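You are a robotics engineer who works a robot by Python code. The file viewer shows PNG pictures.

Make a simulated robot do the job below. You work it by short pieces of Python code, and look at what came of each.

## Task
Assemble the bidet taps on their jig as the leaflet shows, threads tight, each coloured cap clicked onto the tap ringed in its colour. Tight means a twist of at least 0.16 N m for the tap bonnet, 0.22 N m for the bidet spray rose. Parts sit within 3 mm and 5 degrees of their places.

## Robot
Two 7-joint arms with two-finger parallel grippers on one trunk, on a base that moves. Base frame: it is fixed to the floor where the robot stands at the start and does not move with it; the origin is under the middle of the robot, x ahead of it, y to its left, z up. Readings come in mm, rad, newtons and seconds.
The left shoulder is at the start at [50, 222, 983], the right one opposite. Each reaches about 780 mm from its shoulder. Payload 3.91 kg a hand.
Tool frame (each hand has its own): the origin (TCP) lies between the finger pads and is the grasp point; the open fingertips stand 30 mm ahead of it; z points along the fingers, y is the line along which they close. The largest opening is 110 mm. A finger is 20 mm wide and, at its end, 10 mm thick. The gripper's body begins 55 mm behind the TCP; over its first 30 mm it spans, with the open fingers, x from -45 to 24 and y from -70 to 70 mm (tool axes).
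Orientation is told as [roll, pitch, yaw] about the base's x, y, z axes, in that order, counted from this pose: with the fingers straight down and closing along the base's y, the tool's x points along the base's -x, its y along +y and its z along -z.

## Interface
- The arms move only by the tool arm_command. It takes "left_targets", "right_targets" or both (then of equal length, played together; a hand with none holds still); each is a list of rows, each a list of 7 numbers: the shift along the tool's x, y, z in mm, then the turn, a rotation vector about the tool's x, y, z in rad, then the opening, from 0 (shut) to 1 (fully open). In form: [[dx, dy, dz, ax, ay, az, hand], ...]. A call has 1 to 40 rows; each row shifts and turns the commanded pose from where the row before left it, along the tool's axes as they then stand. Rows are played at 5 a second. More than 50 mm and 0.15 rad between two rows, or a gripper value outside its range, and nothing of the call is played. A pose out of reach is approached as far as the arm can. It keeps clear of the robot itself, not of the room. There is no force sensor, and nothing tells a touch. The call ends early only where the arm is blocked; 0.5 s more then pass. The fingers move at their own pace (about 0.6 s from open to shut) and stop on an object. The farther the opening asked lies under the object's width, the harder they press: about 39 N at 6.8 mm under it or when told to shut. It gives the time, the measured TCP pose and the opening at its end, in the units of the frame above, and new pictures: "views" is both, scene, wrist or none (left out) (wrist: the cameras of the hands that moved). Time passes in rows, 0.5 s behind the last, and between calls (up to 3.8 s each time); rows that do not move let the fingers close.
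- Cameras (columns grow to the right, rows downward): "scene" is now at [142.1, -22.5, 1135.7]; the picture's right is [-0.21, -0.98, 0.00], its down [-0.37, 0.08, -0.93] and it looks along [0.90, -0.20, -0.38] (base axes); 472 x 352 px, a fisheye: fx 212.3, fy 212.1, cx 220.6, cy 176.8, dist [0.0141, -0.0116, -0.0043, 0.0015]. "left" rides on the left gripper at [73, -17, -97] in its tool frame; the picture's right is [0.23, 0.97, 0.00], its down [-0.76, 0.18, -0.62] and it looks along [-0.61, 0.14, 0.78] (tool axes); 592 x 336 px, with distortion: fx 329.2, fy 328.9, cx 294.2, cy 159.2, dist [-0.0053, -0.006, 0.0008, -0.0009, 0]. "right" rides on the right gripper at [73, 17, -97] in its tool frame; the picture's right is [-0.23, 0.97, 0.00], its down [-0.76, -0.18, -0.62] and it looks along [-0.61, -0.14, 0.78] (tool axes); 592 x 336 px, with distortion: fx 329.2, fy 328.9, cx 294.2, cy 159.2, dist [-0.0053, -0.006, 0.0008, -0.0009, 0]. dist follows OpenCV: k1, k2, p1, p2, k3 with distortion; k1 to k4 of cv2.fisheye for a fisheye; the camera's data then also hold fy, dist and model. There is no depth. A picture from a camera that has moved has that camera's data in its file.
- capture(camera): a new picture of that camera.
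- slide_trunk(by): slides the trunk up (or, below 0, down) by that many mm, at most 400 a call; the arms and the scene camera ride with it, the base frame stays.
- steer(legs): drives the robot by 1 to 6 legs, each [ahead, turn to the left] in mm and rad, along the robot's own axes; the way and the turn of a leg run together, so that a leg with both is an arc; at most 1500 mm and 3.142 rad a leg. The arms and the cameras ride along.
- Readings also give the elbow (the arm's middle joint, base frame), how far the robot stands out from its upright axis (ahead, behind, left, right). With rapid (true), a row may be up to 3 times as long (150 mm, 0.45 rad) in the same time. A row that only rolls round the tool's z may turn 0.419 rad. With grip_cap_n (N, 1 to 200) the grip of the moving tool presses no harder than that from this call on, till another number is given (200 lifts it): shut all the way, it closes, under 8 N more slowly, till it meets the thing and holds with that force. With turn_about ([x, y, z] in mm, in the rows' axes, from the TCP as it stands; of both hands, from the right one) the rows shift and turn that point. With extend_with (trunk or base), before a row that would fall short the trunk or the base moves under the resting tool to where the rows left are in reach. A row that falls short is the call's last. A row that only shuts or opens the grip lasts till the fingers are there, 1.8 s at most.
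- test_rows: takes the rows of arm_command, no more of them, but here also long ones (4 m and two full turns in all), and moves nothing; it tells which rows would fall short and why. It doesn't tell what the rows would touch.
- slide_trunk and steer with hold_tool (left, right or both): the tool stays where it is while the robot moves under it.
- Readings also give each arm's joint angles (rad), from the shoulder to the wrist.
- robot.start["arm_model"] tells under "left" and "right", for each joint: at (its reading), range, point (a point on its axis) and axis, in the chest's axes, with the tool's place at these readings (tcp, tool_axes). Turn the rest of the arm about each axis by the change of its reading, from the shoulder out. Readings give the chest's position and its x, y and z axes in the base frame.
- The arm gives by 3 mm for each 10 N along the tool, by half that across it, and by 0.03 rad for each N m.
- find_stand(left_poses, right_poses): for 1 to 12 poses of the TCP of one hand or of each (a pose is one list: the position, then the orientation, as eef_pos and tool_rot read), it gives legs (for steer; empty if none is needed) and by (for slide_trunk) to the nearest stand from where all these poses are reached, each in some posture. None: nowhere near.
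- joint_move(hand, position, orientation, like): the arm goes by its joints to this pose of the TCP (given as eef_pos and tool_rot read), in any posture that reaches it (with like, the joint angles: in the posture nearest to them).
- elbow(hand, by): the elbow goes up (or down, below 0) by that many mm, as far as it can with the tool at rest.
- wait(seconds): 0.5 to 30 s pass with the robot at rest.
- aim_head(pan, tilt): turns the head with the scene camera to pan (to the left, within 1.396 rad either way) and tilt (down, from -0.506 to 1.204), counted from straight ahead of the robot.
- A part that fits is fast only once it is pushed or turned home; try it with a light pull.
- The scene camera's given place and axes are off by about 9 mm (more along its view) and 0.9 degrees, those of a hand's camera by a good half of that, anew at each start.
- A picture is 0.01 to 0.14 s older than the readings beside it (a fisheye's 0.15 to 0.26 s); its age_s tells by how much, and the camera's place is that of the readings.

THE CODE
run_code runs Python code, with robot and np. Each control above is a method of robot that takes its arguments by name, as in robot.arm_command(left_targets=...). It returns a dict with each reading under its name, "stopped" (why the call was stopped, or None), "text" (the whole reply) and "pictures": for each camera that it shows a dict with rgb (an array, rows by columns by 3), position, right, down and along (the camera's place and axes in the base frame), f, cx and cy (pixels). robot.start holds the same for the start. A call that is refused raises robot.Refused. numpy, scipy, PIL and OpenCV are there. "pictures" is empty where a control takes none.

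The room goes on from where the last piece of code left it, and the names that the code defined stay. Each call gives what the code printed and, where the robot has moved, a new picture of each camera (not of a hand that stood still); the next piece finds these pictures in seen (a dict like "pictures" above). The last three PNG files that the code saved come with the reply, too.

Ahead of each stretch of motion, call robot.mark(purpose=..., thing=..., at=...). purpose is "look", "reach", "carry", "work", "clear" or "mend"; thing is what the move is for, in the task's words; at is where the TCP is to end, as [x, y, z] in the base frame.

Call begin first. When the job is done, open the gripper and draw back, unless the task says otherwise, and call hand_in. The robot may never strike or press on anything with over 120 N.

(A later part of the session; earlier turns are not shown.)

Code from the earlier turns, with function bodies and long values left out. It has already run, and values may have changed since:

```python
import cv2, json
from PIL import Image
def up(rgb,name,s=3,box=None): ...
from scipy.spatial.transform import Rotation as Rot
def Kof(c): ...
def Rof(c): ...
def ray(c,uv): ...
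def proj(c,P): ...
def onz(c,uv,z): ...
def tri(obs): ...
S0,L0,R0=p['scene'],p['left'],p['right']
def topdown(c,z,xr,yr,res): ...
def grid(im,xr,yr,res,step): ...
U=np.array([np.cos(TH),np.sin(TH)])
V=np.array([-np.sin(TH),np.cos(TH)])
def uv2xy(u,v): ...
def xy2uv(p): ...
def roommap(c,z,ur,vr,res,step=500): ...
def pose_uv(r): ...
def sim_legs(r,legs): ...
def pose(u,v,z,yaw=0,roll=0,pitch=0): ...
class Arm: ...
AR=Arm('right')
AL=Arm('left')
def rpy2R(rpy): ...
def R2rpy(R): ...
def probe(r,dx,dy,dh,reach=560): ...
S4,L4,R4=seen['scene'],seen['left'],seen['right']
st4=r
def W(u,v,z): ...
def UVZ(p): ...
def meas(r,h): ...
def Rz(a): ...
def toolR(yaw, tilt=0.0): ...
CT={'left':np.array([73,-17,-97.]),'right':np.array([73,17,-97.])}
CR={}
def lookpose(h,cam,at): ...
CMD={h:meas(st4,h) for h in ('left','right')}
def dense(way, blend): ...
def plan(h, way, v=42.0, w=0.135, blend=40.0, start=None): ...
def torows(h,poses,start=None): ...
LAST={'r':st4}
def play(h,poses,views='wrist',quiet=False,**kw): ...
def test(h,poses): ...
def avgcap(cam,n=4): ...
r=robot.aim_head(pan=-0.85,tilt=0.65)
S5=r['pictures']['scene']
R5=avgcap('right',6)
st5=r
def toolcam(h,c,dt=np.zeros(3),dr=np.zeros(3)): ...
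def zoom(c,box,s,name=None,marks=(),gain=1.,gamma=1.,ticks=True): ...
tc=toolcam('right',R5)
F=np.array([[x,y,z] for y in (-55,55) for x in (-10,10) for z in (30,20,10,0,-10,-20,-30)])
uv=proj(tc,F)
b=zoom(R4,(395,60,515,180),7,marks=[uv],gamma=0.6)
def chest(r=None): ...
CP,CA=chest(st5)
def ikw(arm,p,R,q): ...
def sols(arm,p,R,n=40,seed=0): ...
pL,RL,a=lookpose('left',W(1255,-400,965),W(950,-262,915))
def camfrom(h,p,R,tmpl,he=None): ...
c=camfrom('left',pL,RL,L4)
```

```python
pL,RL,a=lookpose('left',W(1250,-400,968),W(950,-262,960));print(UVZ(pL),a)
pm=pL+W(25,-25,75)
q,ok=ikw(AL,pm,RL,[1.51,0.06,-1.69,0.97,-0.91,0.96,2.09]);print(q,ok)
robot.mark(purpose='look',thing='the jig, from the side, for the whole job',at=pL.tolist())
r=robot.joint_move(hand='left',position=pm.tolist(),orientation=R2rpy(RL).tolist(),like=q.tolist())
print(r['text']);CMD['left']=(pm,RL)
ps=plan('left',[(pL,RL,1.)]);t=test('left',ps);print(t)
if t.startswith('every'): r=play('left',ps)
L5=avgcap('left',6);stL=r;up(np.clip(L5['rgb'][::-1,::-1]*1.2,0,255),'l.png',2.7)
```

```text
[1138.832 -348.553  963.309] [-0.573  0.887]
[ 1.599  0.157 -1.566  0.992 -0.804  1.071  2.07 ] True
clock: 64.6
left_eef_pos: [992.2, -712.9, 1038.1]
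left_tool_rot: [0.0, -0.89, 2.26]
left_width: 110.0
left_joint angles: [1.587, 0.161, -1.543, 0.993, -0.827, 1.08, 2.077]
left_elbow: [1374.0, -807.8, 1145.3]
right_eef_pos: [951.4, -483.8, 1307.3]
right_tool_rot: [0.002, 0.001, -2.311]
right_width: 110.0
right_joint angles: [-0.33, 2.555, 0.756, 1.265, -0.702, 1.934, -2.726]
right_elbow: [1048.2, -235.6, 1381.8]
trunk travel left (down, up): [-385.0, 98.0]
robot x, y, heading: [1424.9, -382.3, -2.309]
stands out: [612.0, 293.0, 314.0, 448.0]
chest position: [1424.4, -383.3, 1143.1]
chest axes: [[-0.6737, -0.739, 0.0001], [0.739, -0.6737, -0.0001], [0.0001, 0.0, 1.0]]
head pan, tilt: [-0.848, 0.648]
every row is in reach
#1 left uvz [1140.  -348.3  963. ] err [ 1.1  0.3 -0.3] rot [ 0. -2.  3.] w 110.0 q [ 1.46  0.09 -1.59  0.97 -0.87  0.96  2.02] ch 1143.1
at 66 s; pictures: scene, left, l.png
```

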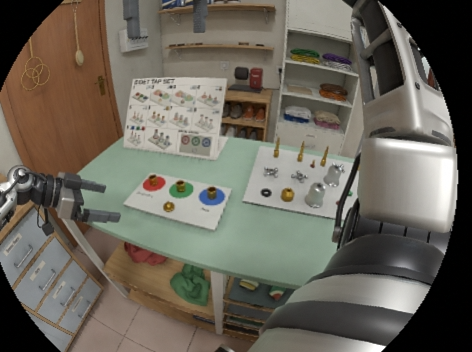

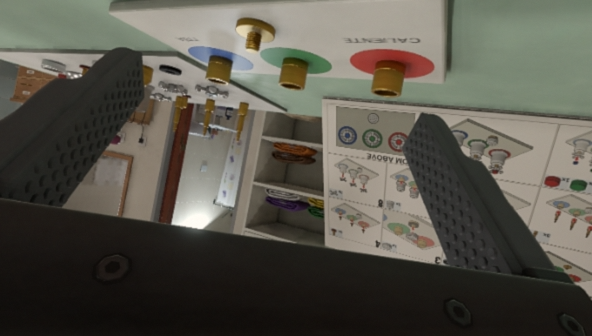

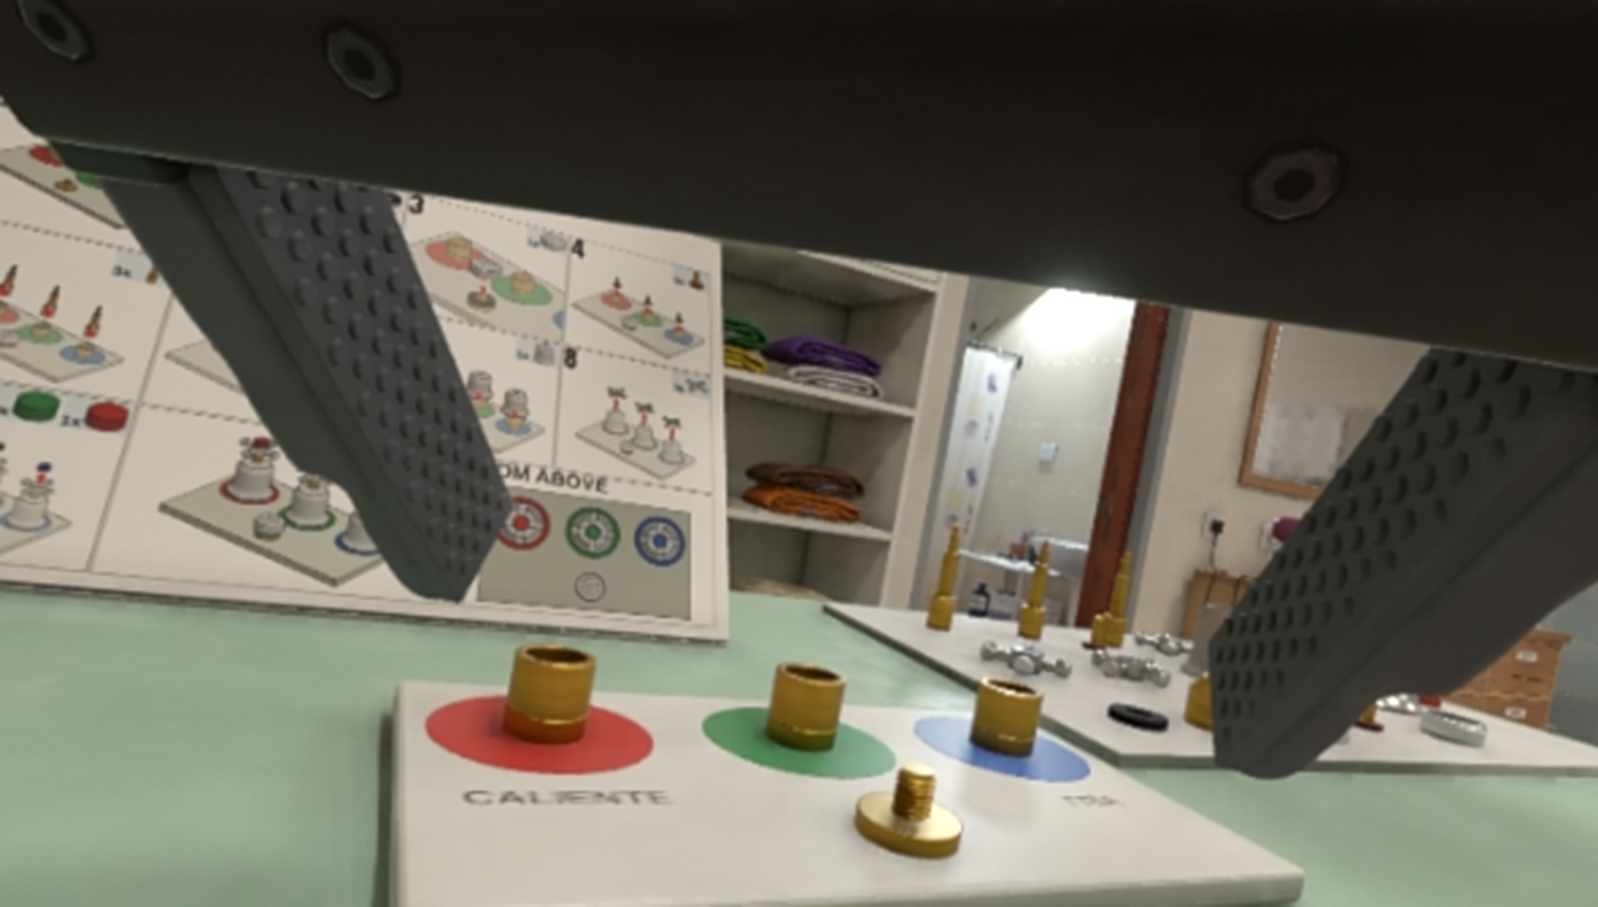

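```python
VW={}
def addview(name,h,r,c,cmd=None):
    # pose of the hand: mean of the TCP reading and of the one behind the camera's data
    p,R=meas(r,h);R2=Rof(c)@CR[h].T;p2=np.array(c['position'])-R2@CT[h]
    VW[name]=dict(h=h,c=c,p=p,R=R,p2=p2,R2=R2,cmd=cmd,q=np.array(r[h+'_joint angles']),w=r[h+'_width'],chest=chest(r))
for n,h,rr,c in (('L0','left',robot.start,L0),('R0','right',robot.start,R0),('L4','left',st4,L4),('R4','right',st4,R4),('R5','right',st5,R5),('L5','left',stL,L5)):
    addview(n,h,rr,c)
    v=VW[n];A=AL if h=='left' else AR;t,Q=A.fk(v['q']);t=v['chest'][1]@t+v['chest'][0];Q=v['chest'][1]@Q
    print(n,v['p2']-v['p'],1000*Rot.from_matrix(v['R'].T@v['R2']).as_rotvec(),'| fk',t-v['p'],1000*Rot.from_matrix(v['R'].T@Q).as_rotvec())
CMD['right']=meas(LAST['r'],'right')
def snap(name,h='right',n=4):
    c=avgcap(h,n);addview(name,h,LAST['r'],c,CMD[h]);return c
pw=W(882,0,1010);Rw=toolR(0.15)
ps=plan('right',[(W(930,-30,1120),toolR(0.45),0.6),(pw,Rw,0.55)],blend=80);t=test('right',ps);print(t)
if t.startswith('every'):
    robot.mark(purpose='reach',thing='rubber washer',at=W(882,0,891).tolist())
    r=play('right',ps,views='none');c=snap('w1');zoom(c,(0,0,592,336),2.7,'r.png',gain=1.2)
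im=np.clip(L5['rgb'][::-1,::-1]*1.2,0,255);up(im,'a.png',8,(0,80,80,150))
```

```text
L0 [-1.092  0.58  -0.905] [-0.827 -2.112 -1.003] | fk [-0.856  0.415 -0.374] [ 0.37  -0.488 -1.48 ]
R0 [0.505 0.826 2.124] [0.899 1.014 0.779] | fk [ 0.093 -0.238  0.242] [-0.893 -0.741  1.649]
L4 [-1.143  1.773 -0.346] [ 0.379 -0.821 -0.129] | fk [-1.109 -0.74   0.364] [-0.547 -1.097  0.273]
R4 [0.237 1.062 1.934] [0.099 0.327 1.555] | fk [-0.672 -0.385  0.257] [ 1.033 -0.893  1.499]
R5 [2.317 1.375 1.402] [ 2.956 -2.176 -1.142] | fk [ 0.543 -0.599 -0.696] [ 1.283 -1.596  0.783]
L5 [-0.892  2.422 -0.368] [-0.535 -0.493 -1.353] | fk [ 0.309 -1.2   -0.191] [-0.088 -0.252 -2.986]
every row is in reach
#2 right uvz [ 879.9    1.2 1009.9] err [-2.1  1.2 -0.1] rot [-2. -1. -4.] w 60.5 q [ 0.48  1.92 -0.56  1.82 -1.29  1.44 -2.09] ch 1143.2
at 69 s; pictures: scene, right, r.png, a.png
```

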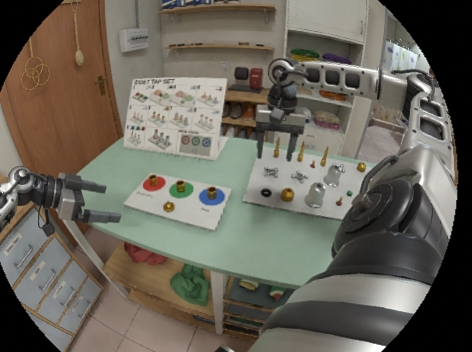

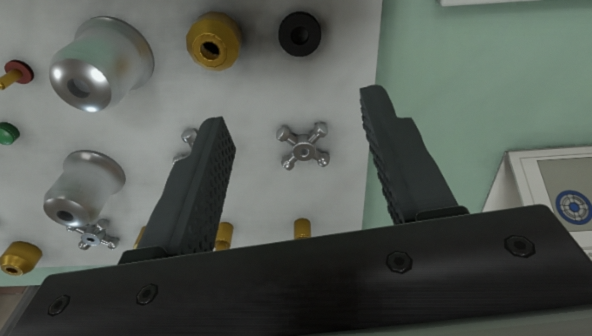

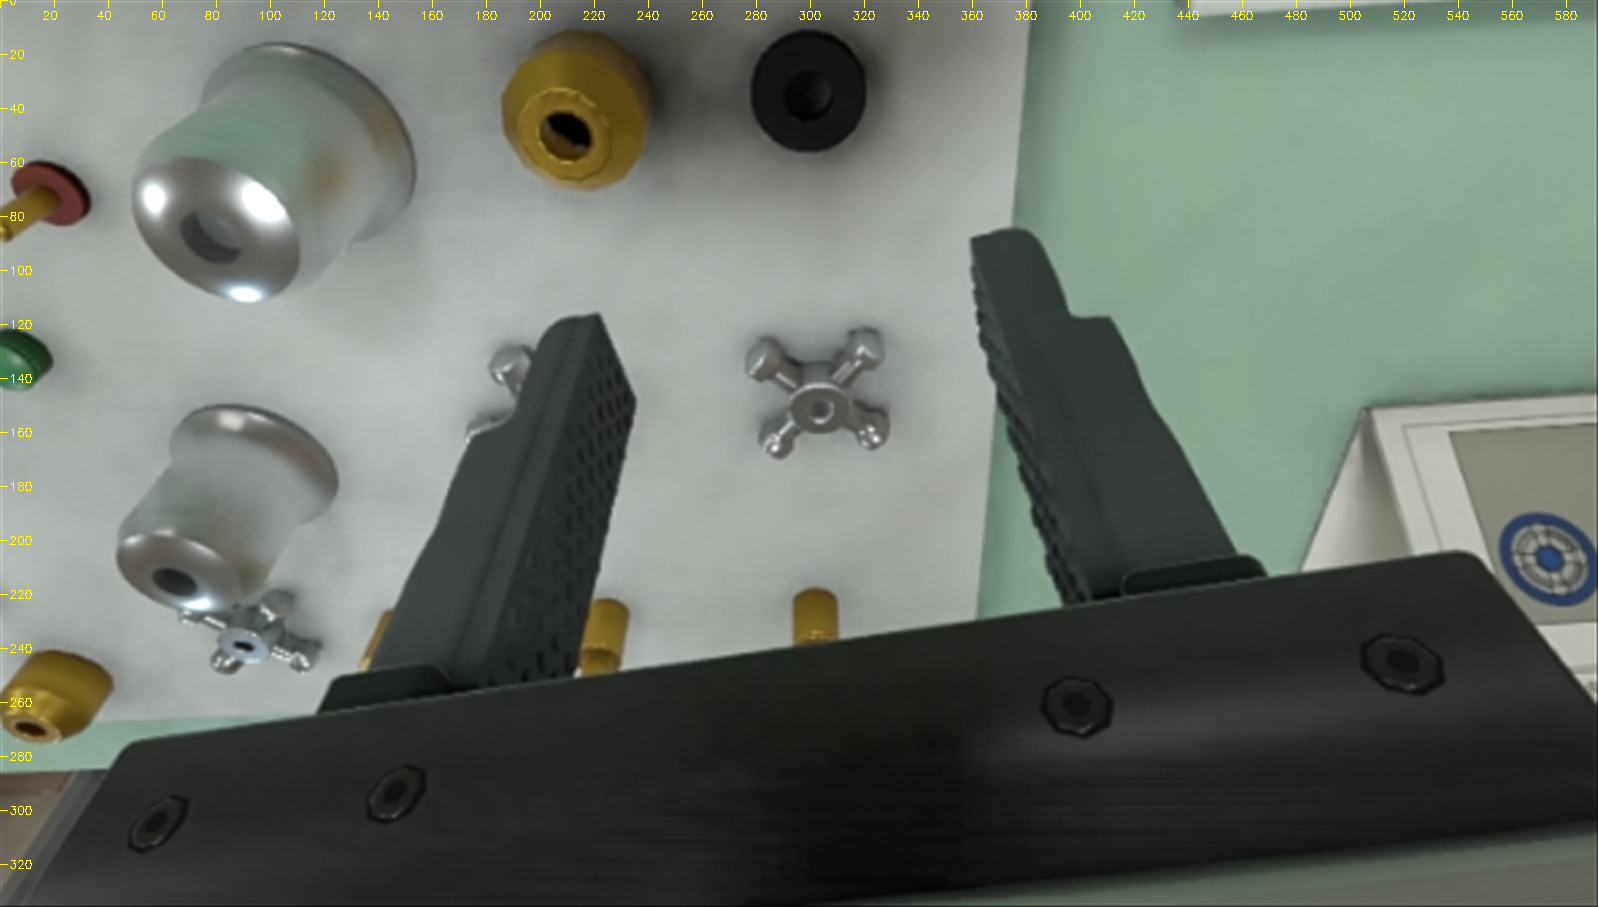

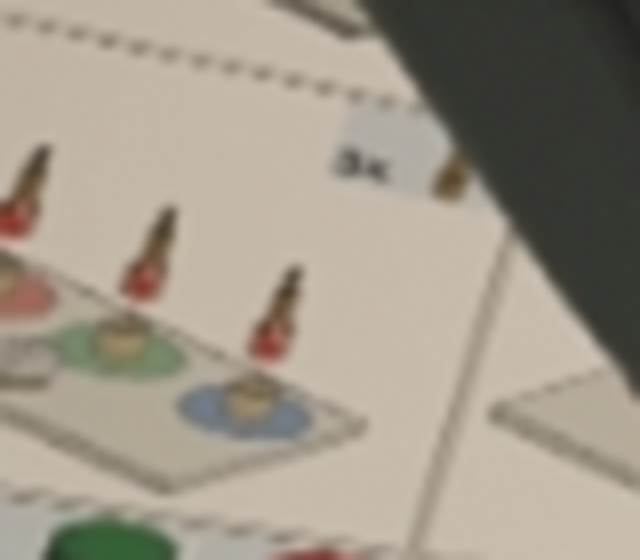

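```python
def tile(ims,name,cols=None):
    cols=cols or len(ims);H=max(i.shape[0] for i in ims);Wd=max(i.shape[1] for i in ims);rows=-(-len(ims)//cols)
    o=np.zeros((H*rows,Wd*cols,3),np.uint8)
    for k,i in enumerate(ims): o[(k//cols)*H:(k//cols)*H+i.shape[0],(k%cols)*Wd:(k%cols)*Wd+i.shape[1]]=i
    Image.fromarray(o).save(name)
w1=VW['w1']['c']
tile([zoom(w1,(180,0,330,90),5.5,gain=1.4),zoom(w1,(200,100,350,190),5.5,gain=1.4),zoom(w1,(340,60,490,150),5.5,gain=1.4),zoom(w1,(0,50,150,150),5.5,gain=1.4),zoom(w1,(0,190,150,290),5.5,gain=1.4),zoom(w1,(442,100,592,200),5.5,gain=1.4)],'a.png',2)
tile([zoom(R4,(290,150,450,240),5,gain=1.3),zoom(R4,(492,110,592,200),5,gain=1.3),zoom(R0,(335,140,455,230),5,gain=1.3),zoom(R5,(0,0,200,110),4,gain=1.3)],'b.png',2)
zoom(L5,(140,0,460,140),5,'c.png',gain=1.3);
```

```text
at 69 s; pictures: a.png, b.png, c.png
```

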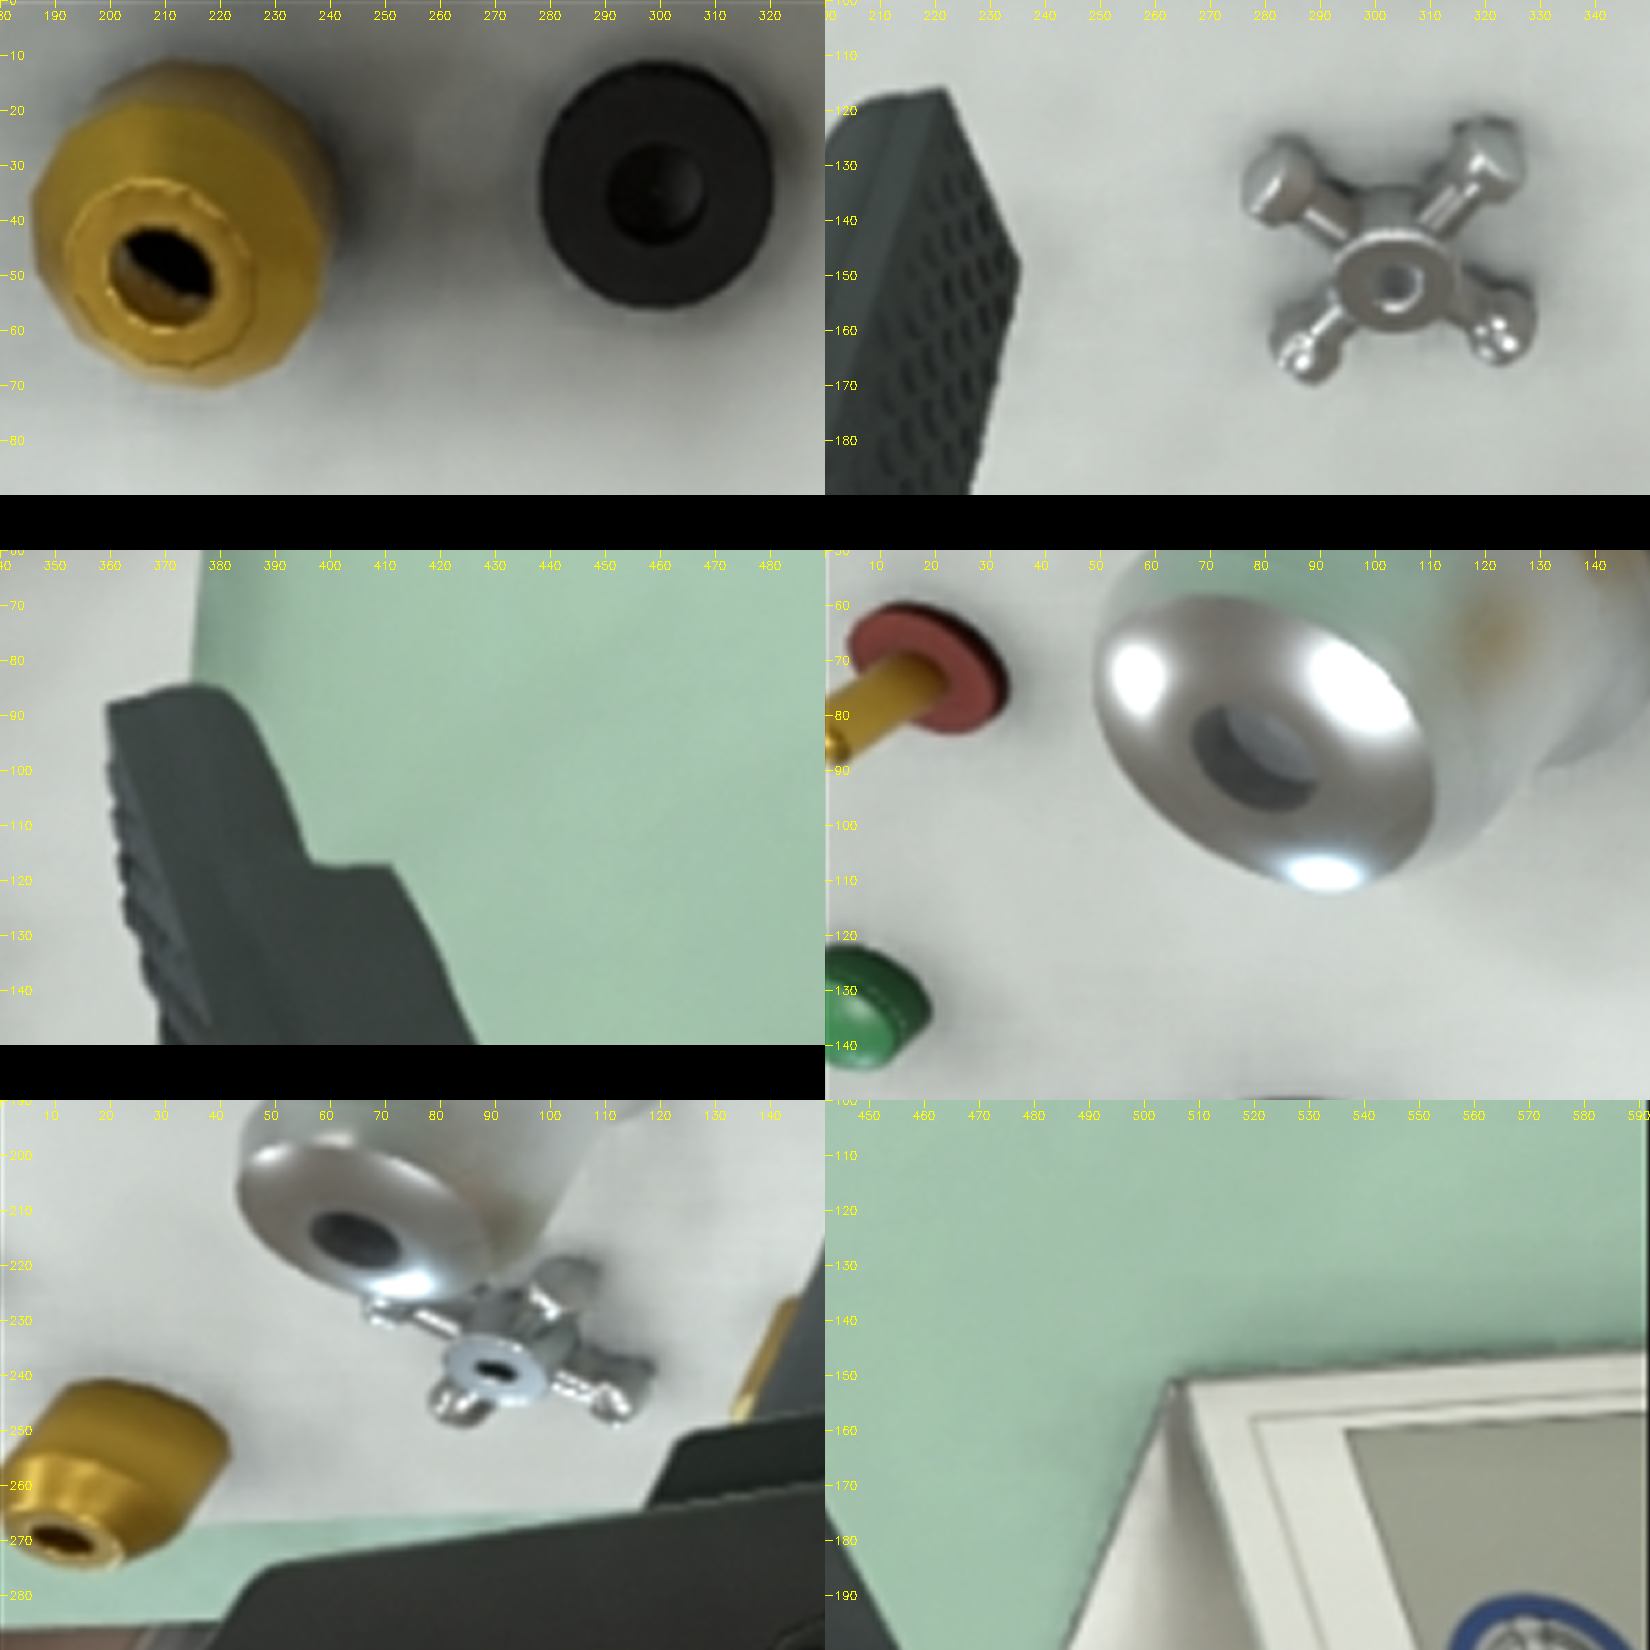

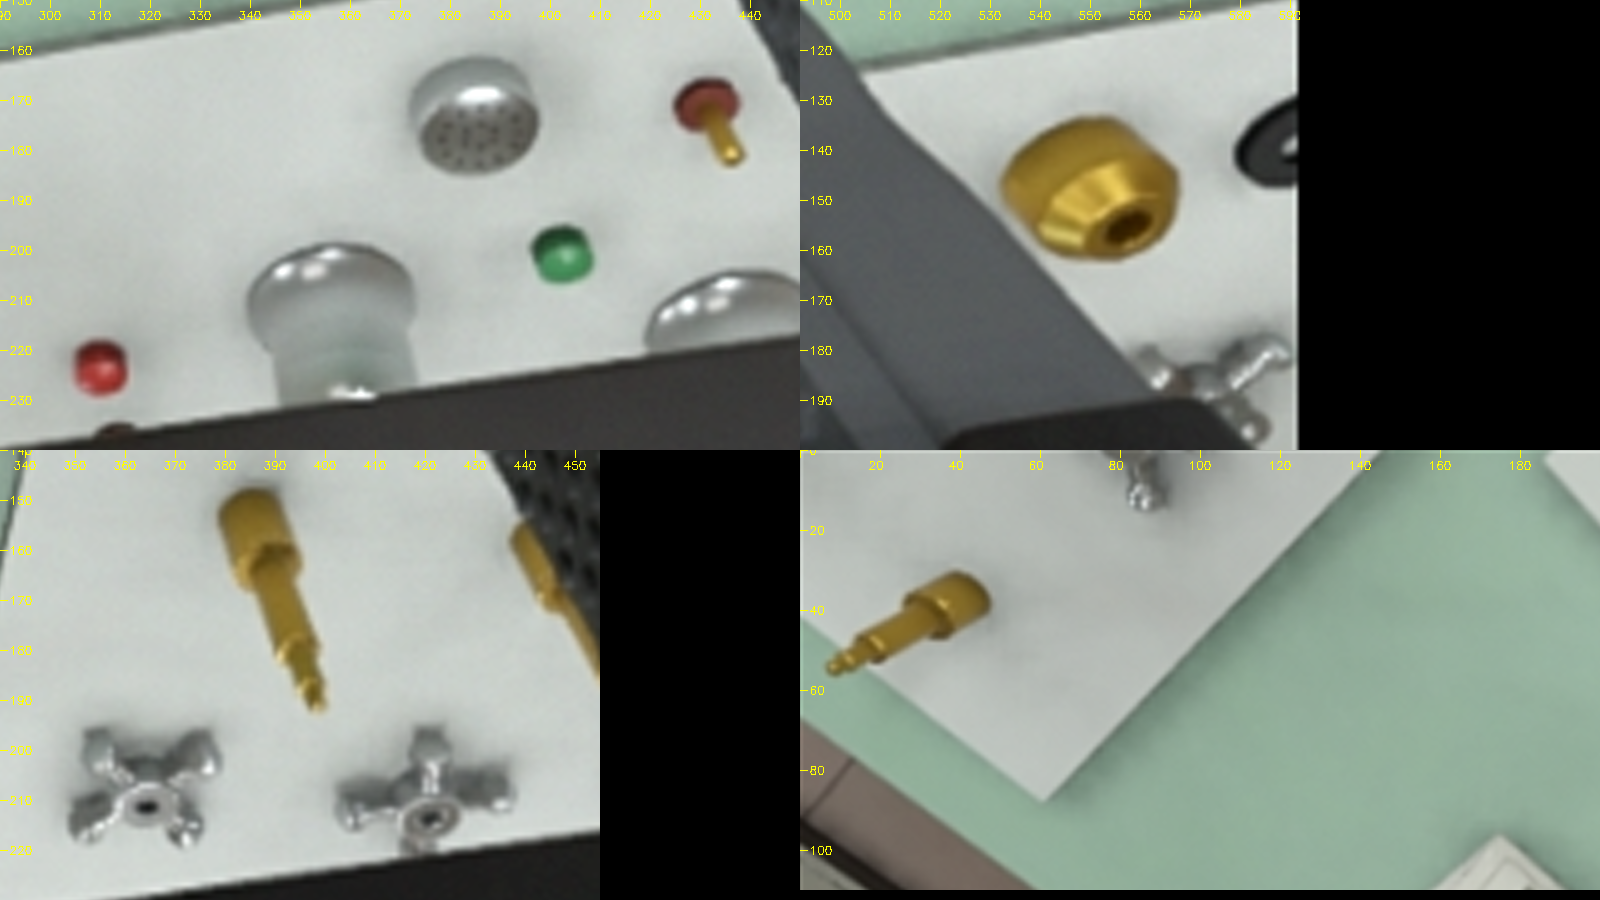

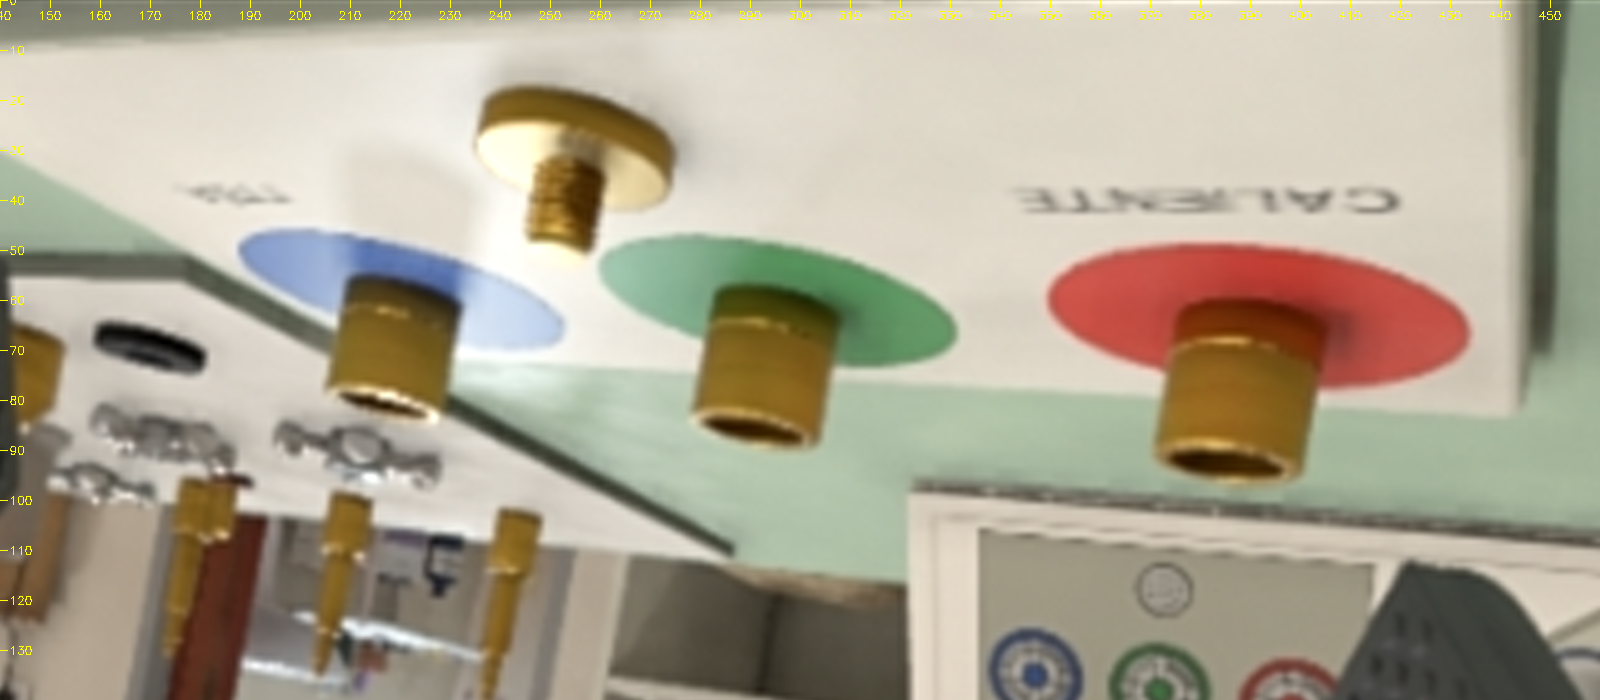

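```python
tile([zoom(L4,(95,115,355,235),6,gain=1.2),zoom(L4,(355,50,592,210),5,gain=1.2)],'a.png',1)
tile([zoom(L0,(80,115,270,235),6,gain=1.2),zoom(L0,(280,170,470,260),6,gain=1.2)],'b.png',1)
tile([zoom(L4,(100,35,170,115),7,gamma=.6),zoom(L4,(385,100,455,180),7,gamma=.6),zoom(L5,(160,90,260,150),7,gain=1.2)],'c.png')
```

```text
at 69 s; pictures: a.png, b.png
```

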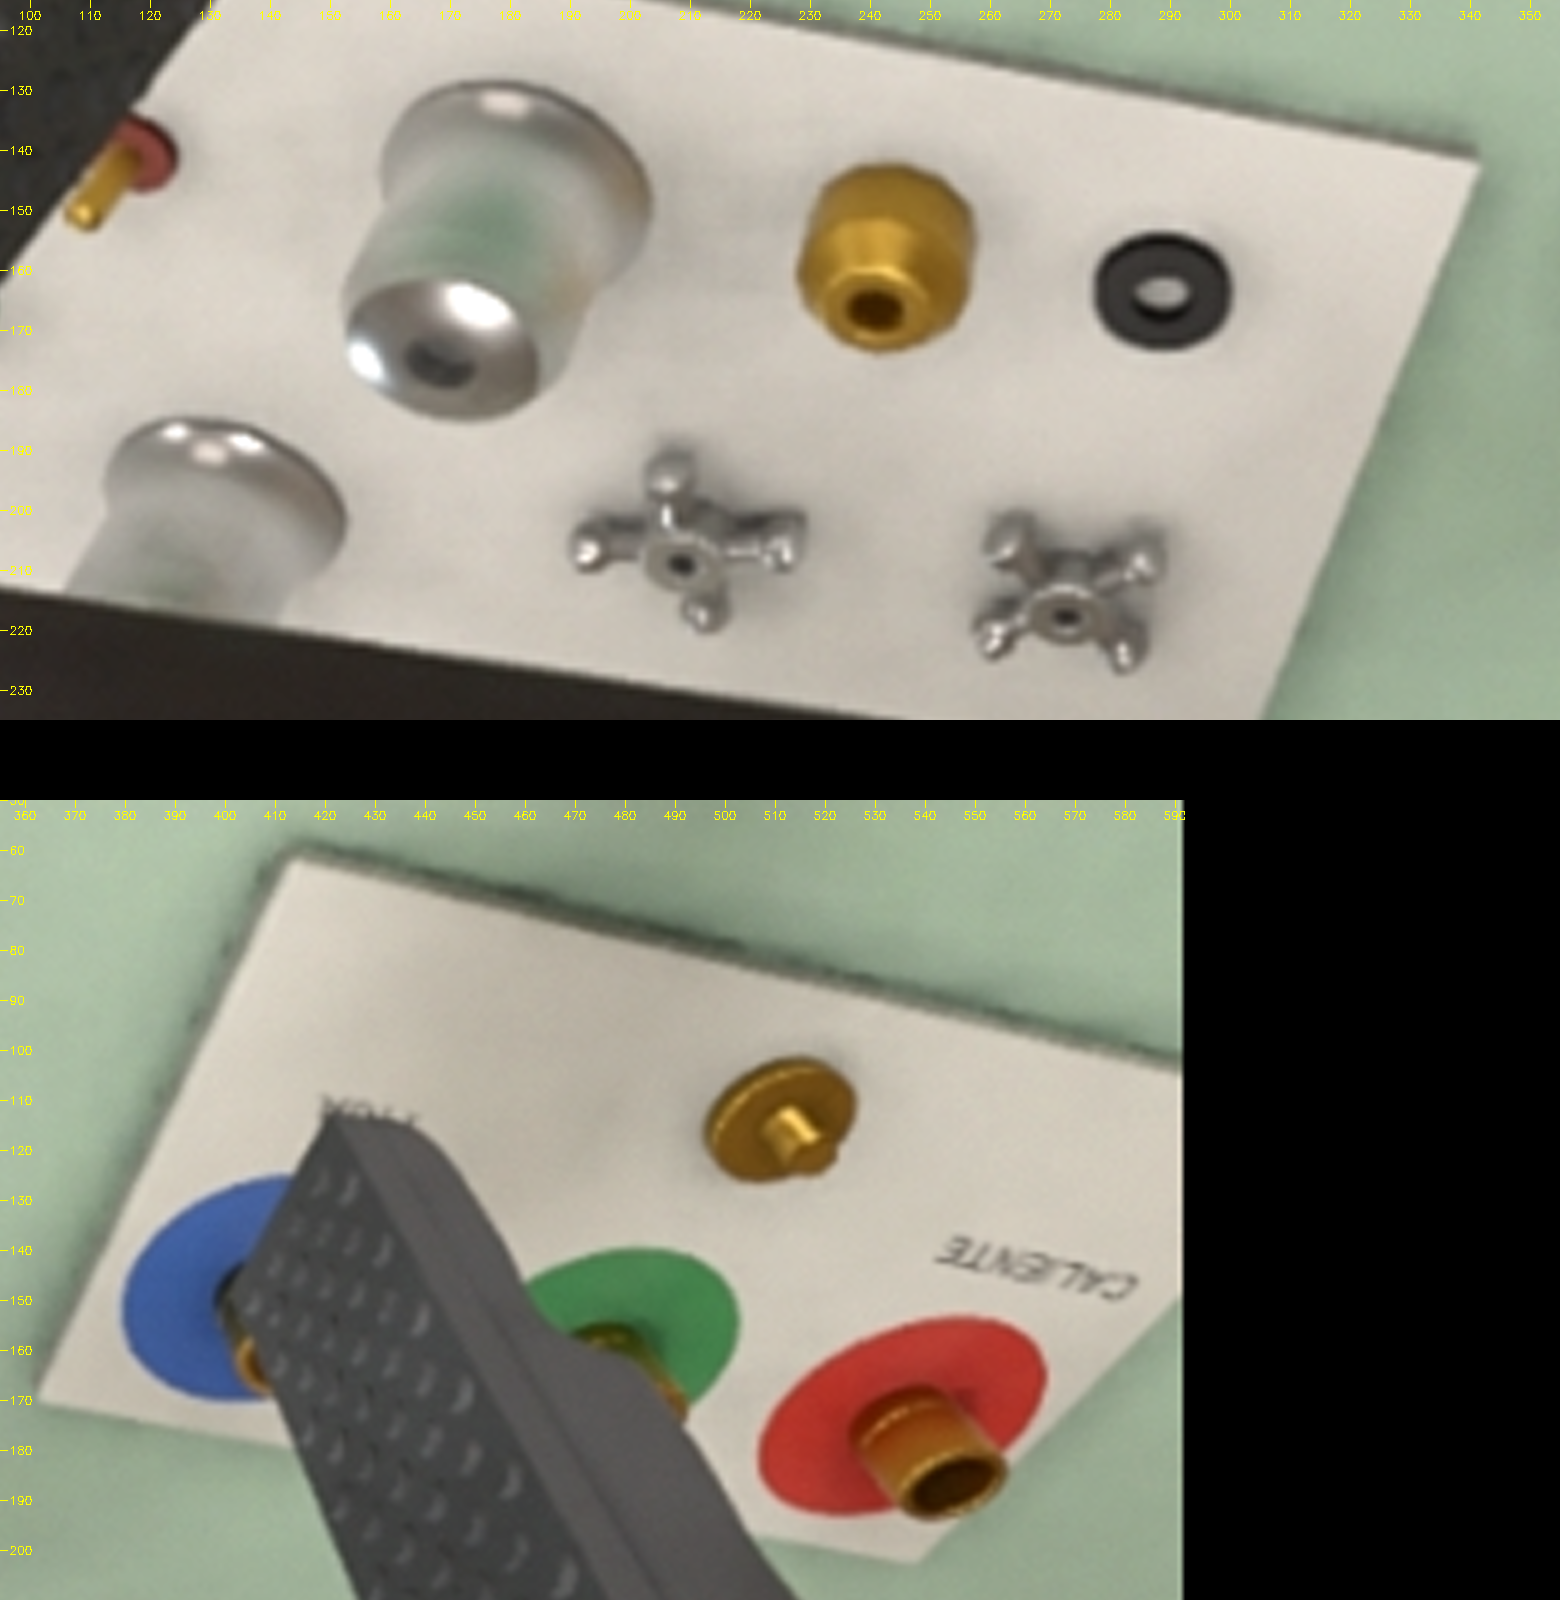

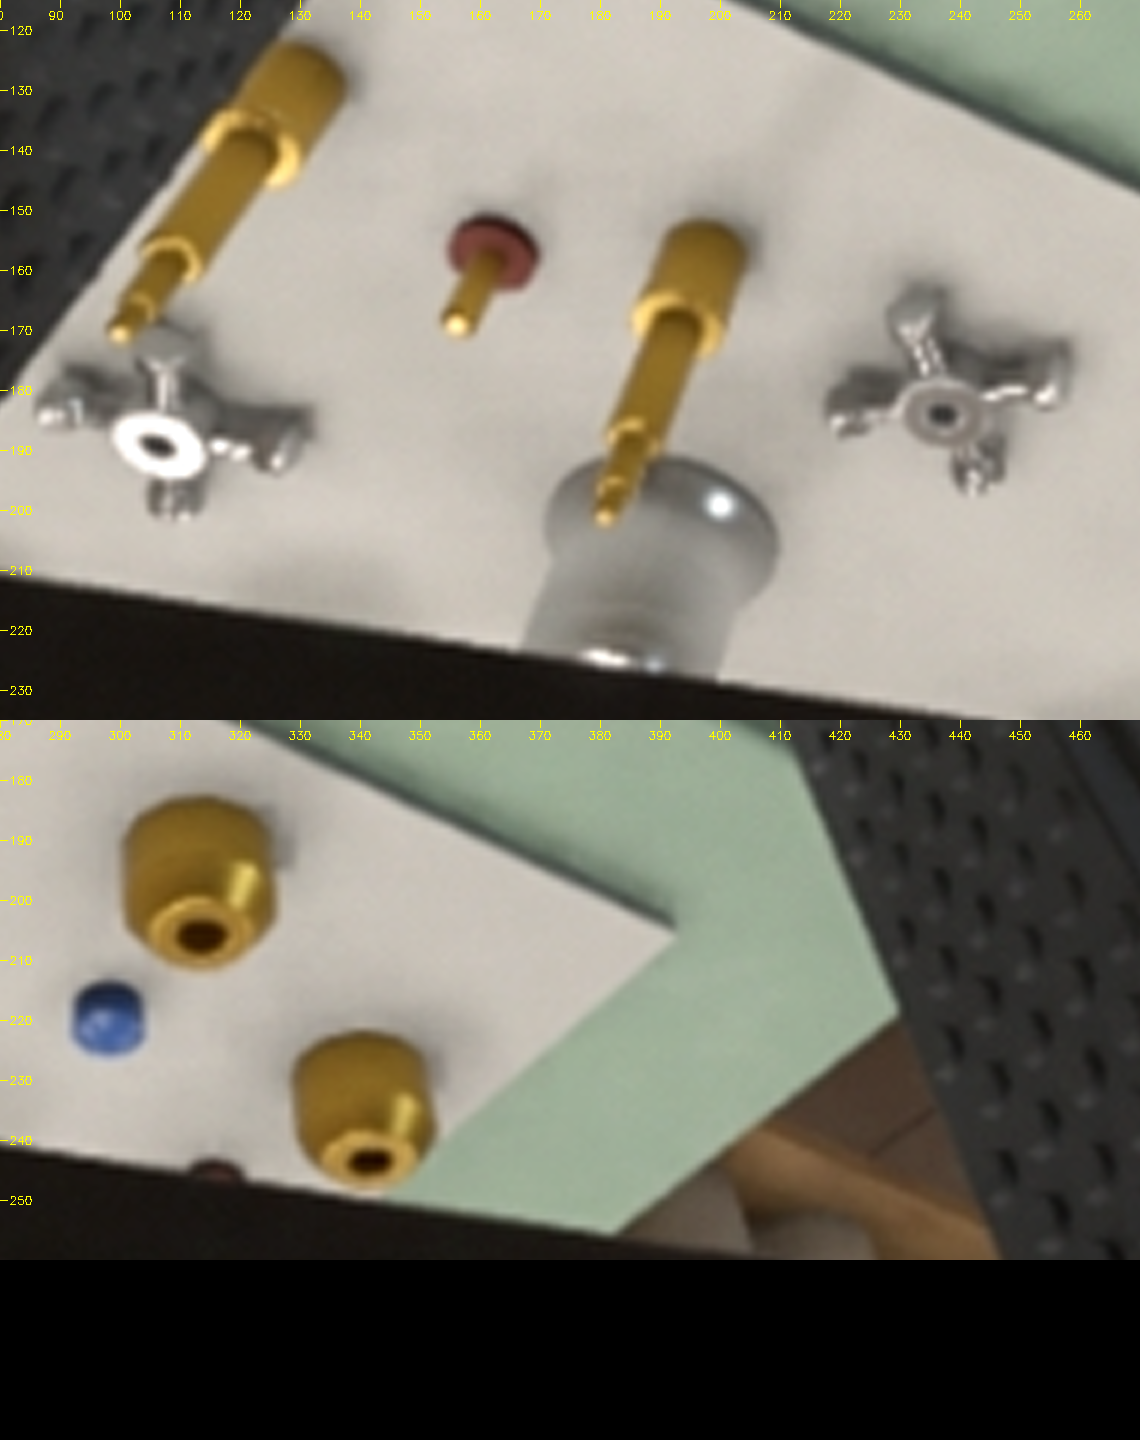

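```python
from scipy.ndimage import map_coordinates, gaussian_filter
from scipy.sparse import lil_matrix
BW=np.array([[U[0],V[0],0],[U[1],V[1],0],[0,0,1.]])  # uvz -> base
PAR={};PRI={};OBS=[]
def par(n,v,s=None):
    PAR[n]=np.array(v,float).reshape(-1)
    if s is not None: PRI[n]=(PAR[n].copy(),np.broadcast_to(np.array(s,float),PAR[n].shape).copy())
for h in ('left','right'): par('he_'+h,np.zeros(6),[3.5]*3+[6.]*3)
par('fw',9.5,0.6);par('fz',30.,0.3);par('fy',0.,0.3)
def vpose(n):
    v=VW[n];return (v['p']*0.65+v['p2']*0.35),v['R']@Rot.from_rotvec(0.4*Rot.from_matrix(v['R'].T@v['R2']).as_rotvec()).as_matrix()
def rv(x): return cv2.Rodrigues(np.asarray(x,float))[0]
def vcam(n,P=None):
    P=P or PAR;v=VW[n]
    if 'pp' not in v: v['pp']=vpose(n)
    p,R=v['pp'];e=P.get('e_'+n,np.zeros(6));he=P['he_'+v['h']]
    p=p+e[:3];R=R@rv(e[3:]/1000)
    return p+R@(CT[v['h']]+he[:3]),R@CR[v['h']]@rv(he[3:]/1000)
def vc(n):
    o,M=vcam(n);d=dict(VW[n]['c']);d['position']=o;d['right'],d['down'],d['along']=M.T;return d
KH=Kof(R4);DH=np.array(R4['dist'],float)
def undist(px): return np.c_[cv2.undistortPoints(np.array(px,float).reshape(-1,1,2),KH,DH).reshape(-1,2),np.ones(np.size(px)//2)]
def regview(n,sp=0.7,sr=1.3):
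    if 'e_'+n not in PAR: par('e_'+n,np.zeros(6),[sp]*3+[sr]*3)
def ob_pt(n,name,px,s=0.4,z=None):
    regview(n)
    if name not in PAR:
        o,M=vcam(n);d=M@undist(px)[0];zz=z if isinstance(z,(int,float)) else PAR[z][0] if z else 880;q=BW.T@(o+d*(zz-o[2])/d[2]);par(name,q if not isinstance(z,str) else q[:2])
    if isinstance(z,str): ZOF[name]=z
    OBS.append(dict(k='pt',v=n,name=name,d=undist(px)[0],s=s))
ZOF={}
def pos(name,P=None):
    P=P or PAR;x=P[name];return x if len(x)==3 else np.r_[x,P[ZOF[name]]]
def ob_circ(n,cen,z,rad,px,s=0.5,tag=None):
    regview(n);OBS.append(dict(k='c',v=n,cen=cen,z=z,rad=rad,d=undist(px),s=s*max(1,np.sqrt(len(px)/8)),tag=tag))
def ob_fing(h,sx,sy,w,px,s=0.4): OBS.append(dict(k='f',h=h,sx=sx,sy=sy,w=w,d=undist(px)[0],s=s))
def circ_res(o,M,d,c,r):
    # distance in px from the edge points to the projected circle
    D=d@M.T;X=o+D*((c[2]-o[2])/D[:,2])[:,None];e=X-c;L=np.linalg.norm(e,axis=1);Y=c+e*(r/L)[:,None];T=np.c_[-e[:,1],e[:,0],0*L]/L[:,None]
    a=(Y-o)@M;a=a[:,:2]/a[:,2:];b=(Y+0.01*T-o)@M;b=b[:,:2]/b[:,2:];t=b-a;t/=np.linalg.norm(t,axis=1)[:,None];g=d[:,:2]-a
    return 329*(g[:,0]*t[:,1]-g[:,1]*t[:,0])
def obres(ob,P,cams):
    if ob['k']=='f':
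        he=P['he_'+ob['h']];X=np.array([ob['sx']*P['fw'][0],ob['sy']*(ob['w']/2+P['fy'][0]),P['fz'][0]]);a=(X-CT[ob['h']]-he[:3])@(CR[ob['h']]@rv(he[3:]/1000))
        return 329*(a[:2]/a[2]-ob['d'][:2])
    if ob['k']=='g': return ob['f'](P)
    if ob['v'] not in cams: cams[ob['v']]=vcam(ob['v'],P)
    o,M=cams[ob['v']]
    if ob['k']=='pt':
        a=(BW@pos(ob['name'],P)-o)@M;return 329*(a[:2]/a[2]-ob['d'][:2])
    return circ_res(o,M,ob['d'],BW@np.r_[P[ob['cen']][:2],P[ob['z']][-1]],P[ob['rad']][0])
def deps(ob):
    if ob['k']=='f': return ['he_'+ob['h'],'fw','fy','fz']
    if ob['k']=='g': return ob['deps']
    b=['he_'+VW[ob['v']]['h'],'e_'+ob['v']]
    return b+([ob['name']]+([ZOF[ob['name']]] if ob['name'] in ZOF else []) if ob['k']=='pt' else [ob['cen'],ob['z'],ob['rad']])
SD={}
def solve(free=None,it=12,show=2.0):
    names=[n for n in PAR if free is None or n in free];ix={};k=0
    for n in names: ix[n]=k;k+=len(PAR[n])
    obs=[o for o in OBS if any(d in ix for d in deps(o))]
    for _ in range(it):
        Hh=np.eye(k)*1e-6;g=np.zeros(k);cams={}
        for ob in obs:
            r0=obres(ob,PAR,cams)/ob['s'];J=[];I=[]
            for n in dict.fromkeys(deps(ob)):
                if n not in ix: continue
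                for j in range(len(PAR[n])):
                    PAR[n][j]+=1e-3;r1=obres(ob,PAR,{} if n[:2] in('he','e_') else cams)/ob['s'];PAR[n][j]-=1e-3;J.append((r1-r0)*1e3);I.append(ix[n]+j)
            J=np.array(J).T;wt=1/np.sqrt(1+(r0*ob['s']/(1.0 if ob['k']=='c' else 2.5*ob['s']))**2)
            Hh[np.ix_(I,I)]+=J.T@(J*wt[:,None]);g[I]+=J.T@(r0*wt)
        for n,(m,s) in PRI.items():
            if n in ix: I=np.arange(ix[n],ix[n]+len(m));Hh[I,I]+=1/s**2;g[I]+=(PAR[n]-m)/s**2
        dx=-np.linalg.solve(Hh,g)
        for n in names: PAR[n]+=dx[ix[n]:ix[n]+len(PAR[n])]
        if np.abs(dx).max()<0.01: break
    C=np.sqrt(np.diag(np.linalg.inv(Hh)))
    for n in names: SD[n]=C[ix[n]:ix[n]+len(PAR[n])]
    cams={}
    for ob in obs:
        e=obres(ob,PAR,cams);m=np.sqrt(np.mean(e**2))
        if m>(show*ob['s'] if ob['k']!='c' else 0.3*show): print('  res',ob['k'],ob.get('v'),ob.get('name',ob.get('cen')),ob.get('rad',''),round(m,2),e[:2].round(1))
def show(*names):
    for n in names or PAR: print(n,PAR[n].round(2),'+-',SD.get(n,np.zeros(1)).round(2))
for z,v in dict(zmat=860,zbon=890,zhan=876,zshr=925,zsp=950,zjd=863,zjt=882,zcap=867).items(): par(z,v)
for a in [('w1','bonC',(209.5,50.5),.4,'zbon'),('w1','wash',(299.4,35.2),.4,865),('w1','han3',(303.7,151.8),.4,'zhan'),('w1','jum3',(18.2,72.3),.6,'zjd'),('w1','capG',(6.5,133.5),1.5,'zcap'),
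 ('w1','shr3',(78.3,87.9),.4,'zshr'),('w1','shr2',(64.7,215.6),.4,'zshr'),('w1','han1',(90,239),.4,'zhan'),('w1','bonB',(11.5,269.7),.4,'zbon'),
 ('R4','bonC',(557.3,155.4)),('R4','jum3',(431.3,171.5),.5),('R4','jum3t',(436,181),.5,'zjt'),('R4','capG',(402.4,201),.7),('R4','capR',(310.2,223.6),.7,'zcap'),
 ('R0','han3',(364.3,211.3)),('R0','han2',(421,213.6),.4,'zhan'),('R0','sp3',(398.5,191.2),.6,'zsp'),('R5','sp3',(8,54.5),.7),('R5','matFL',(61,88),.6,'zmat'),('L5','matFL',(286.5,111.8),.7),('L5','matNL',(178.5,56),.7,'zmat'),
 ('L4','matNL',(342.2,142.6),.6),('L4','wash',(289,164.3)),('L4','bonC',(241,166.3)),('L4','shr3',(168.3,175.3)),('L4','han2',(208.5,209.1)),('L4','han3',(272.7,217.7)),('L4','jum3t',(108.8,150.8),.5),
 ('L0','sp2',(100,170.5),.5,'zsp'),('L0','sp1',(180.8,201),.5,'zsp'),('L0','jum2t',(156,169),.4,'zjt'),('L0','jum2',(162,157.8),.6,'zjd'),('L0','han2',(106.3,189.2)),('L0','han1',(237,183.8)),('L0','bonB',(313.7,206)),('L0','bonA',(341.7,243.5),.4,'zbon'),('L0','capB',(298.2,220),.7,'zcap'),('L0','matFR',(392.8,205.5),.6,'zmat'),
 ('L4','tapRt',(545.8,186.2),.5,897),('R5','tapRt',(302.4,101.2),.4),('L5','tapRt',(385.7,92.6),.5),('R5','tapGt',(267.7,59.8),.4,897),('L5','tapGt',(291.2,85.4),.5),('R5','tapBt',(226.3,10.6),.4,897),('L5','tapBt',(216.7,81),.5)]: ob_pt(*a)
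for a in [(-1,-1,110,(188.8,158.2)),(1,-1,110,(171.3,126.0)),(-1,1,110,(418.0,114.5),1.),(1,1,110,(418.2,76.3)),(1,-1,60.5,(222,115.8)),(-1,-1,60.5,(235.8,148.5)),(1,1,60.5,(359.2,87.8))]: ob_fing('right',*a)
for a in [(1,1,110,(420.8,112.8),.7),(-1,1,110,(401.5,148.8),.7),(1,-1,110,(141.6,53),1.),(-1,-1,110,(143.6,95.5),1.)]: ob_fing('left',*a)
solve();show()
```

```text
he_left [-6.99  6.38  8.66 -4.66 -4.42 -4.09] +- [0.45 0.35 0.6  2.36 1.72 1.8 ]
he_right [ 4.51  1.05 -1.44 -0.4   2.71 -2.59] +- [0.46 0.23 0.59 1.98 1.24 1.31]
fw [9.5] +- [0.09]
fz [29.91] +- [0.3]
fy [0.56] +- [0.18]
zmat [855.11] +- [1.41]
zbon [885.19] +- [1.12]
zhan [870.19] +- [1.12]
zshr [914.87] +- [1.34]
zsp [938.19] +- [1.41]
zjd [860.8] +- [1.26]
zjt [881.91] +- [1.6]
zcap [861.08] +- [1.72]
e_w1 [ 0.27 -0.37 -0.25 -0.22  0.12  0.12] +- [0.55 0.47 0.6  1.2  1.25 1.22]
bonC [882.46  58.97] +- [0.61 0.46]
wash [880.74  -3.32 861.67] +- [1.   0.52 2.01]
han3 [778.57  -0.71] +- [0.69 0.5 ]
jum3 [868.12 222.33] +- [0.79 0.78]
capG [812.55 267.5 ] +- [1.44 1.14]
shr3 [875.02 140.33] +- [0.83 0.78]
shr2 [758.03 210.43] +- [1.38 1.23]
han1 [670.75 250.6 ] +- [0.81 0.73]
bonB [639.14 355.96] +- [0.84 0.87]
e_R4 [ 0.02  0.03 -0.03  0.09  0.03  0.  ] +- [0.66 0.63 0.64 1.23 1.21 1.21]
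jum3t [867.57 222.19] +- [1.35 0.7 ]
capR [791.46 427.84] +- [2.61 1.51]
e_R0 [-0.01  0.04  0.05 -0.08 -0.07 -0.12] +- [0.67 0.61 0.66 1.25 1.21 1.22]
han2 [775.78  96.08] +- [0.79 0.56]
sp3 [665.06   7.44] +- [1.14 0.84]
e_R5 [-0.11 -0.02  0.11  0.14 -0.18  0.14] +- [0.63 0.65 0.66 1.21 1.22 1.23]
matFL [600.05 -62.08] +- [2.25 1.14]
e_L5 [ 0.37  0.23 -0.37  0.37  0.36  0.06] +- [0.63 0.66 0.63 1.25 1.25 1.27]
matNL [927.3  -64.64] +- [1.11 0.84]
e_L4 [-0.49  0.13  0.51 -0.3  -0.66  0.14] +- [0.59 0.59 0.59 1.2  1.21 1.21]
e_L0 [-0.05 -0.05 -0.03  0.15  0.06  0.09] +- [0.66 0.64 0.64 1.25 1.23 1.24]
sp2 [665.88  97.41] +- [1.78 0.8 ]
sp1 [666.05 187.34] +- [1.76 0.79]
jum2t [689.97 146.3 ] +- [1.74 0.75]
jum2 [687.73 146.67] +- [1.62 0.95]
bonA [688.07 440.26] +- [1.41 1.3 ]
capB [699.92 367.76] +- [2.28 1.67]
matFR [601.85 477.96] +- [1.73 2.  ]
tapRt [ 943.88 -337.83  888.75] +- [0.93 0.75 0.87]
tapGt [ 944.05 -243.06  888.25] +- [1.04 0.75 1.01]
tapBt [ 944.33 -148.27  888.98] +- [0.98 0.76 1.12]
at 69 s; pictures: none, as the robot has not moved
```

```python
for h in ('left','right'): PRI['he_'+h]=(np.zeros(6),np.array([5.]*3+[7.]*3))
OFF=np.array([-1.6,0.8,0.0])
def Wc(u,v,z): return W(*(np.array([u,v,z],float)-OFF))
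def go(way,name=None,views='none',blend=40.,chk=True,**kw):
    ps=plan('right',way,blend=blend)
    if chk:
        t=test('right',ps[:40])
        if not t.startswith('every'): print('NOT PLAYED:',t);return None
    r=play('right',ps,views=views,**kw)
    if name: snap(name)
    return r
def cpts(cen,z,r,a0=0,a1=360,n=48):
    a=np.radians(np.linspace(a0,a1,n,endpoint=(a1-a0<360)));return np.c_[cen[0]+r*np.cos(a),cen[1]+r*np.sin(a),np.full(n,z)]@BW.T
r=go([(Wc(880.7,-3.3,915),Rw,0.45)],'w2')
c=vc('w2')
zoom(c,(190,30,400,180),7,'r.png',gain=1.3,gamma=0.7,marks=[proj(c,cpts(PAR['wash'],861.7,15.5)),(proj(c,cpts(PAR['wash'],855,15.5)),(0,255,255))]);
```

```text
#3 right uvz [882.6  -2.6 913.5] err [ 0.3  1.5 -1.5] rot [-3.  0. -4.] w 49.5 q [ 0.4   1.81 -0.72  1.83 -1.43  1.22 -2.05] ch 1143.2
at 70 s; pictures: scene, right, r.png
```

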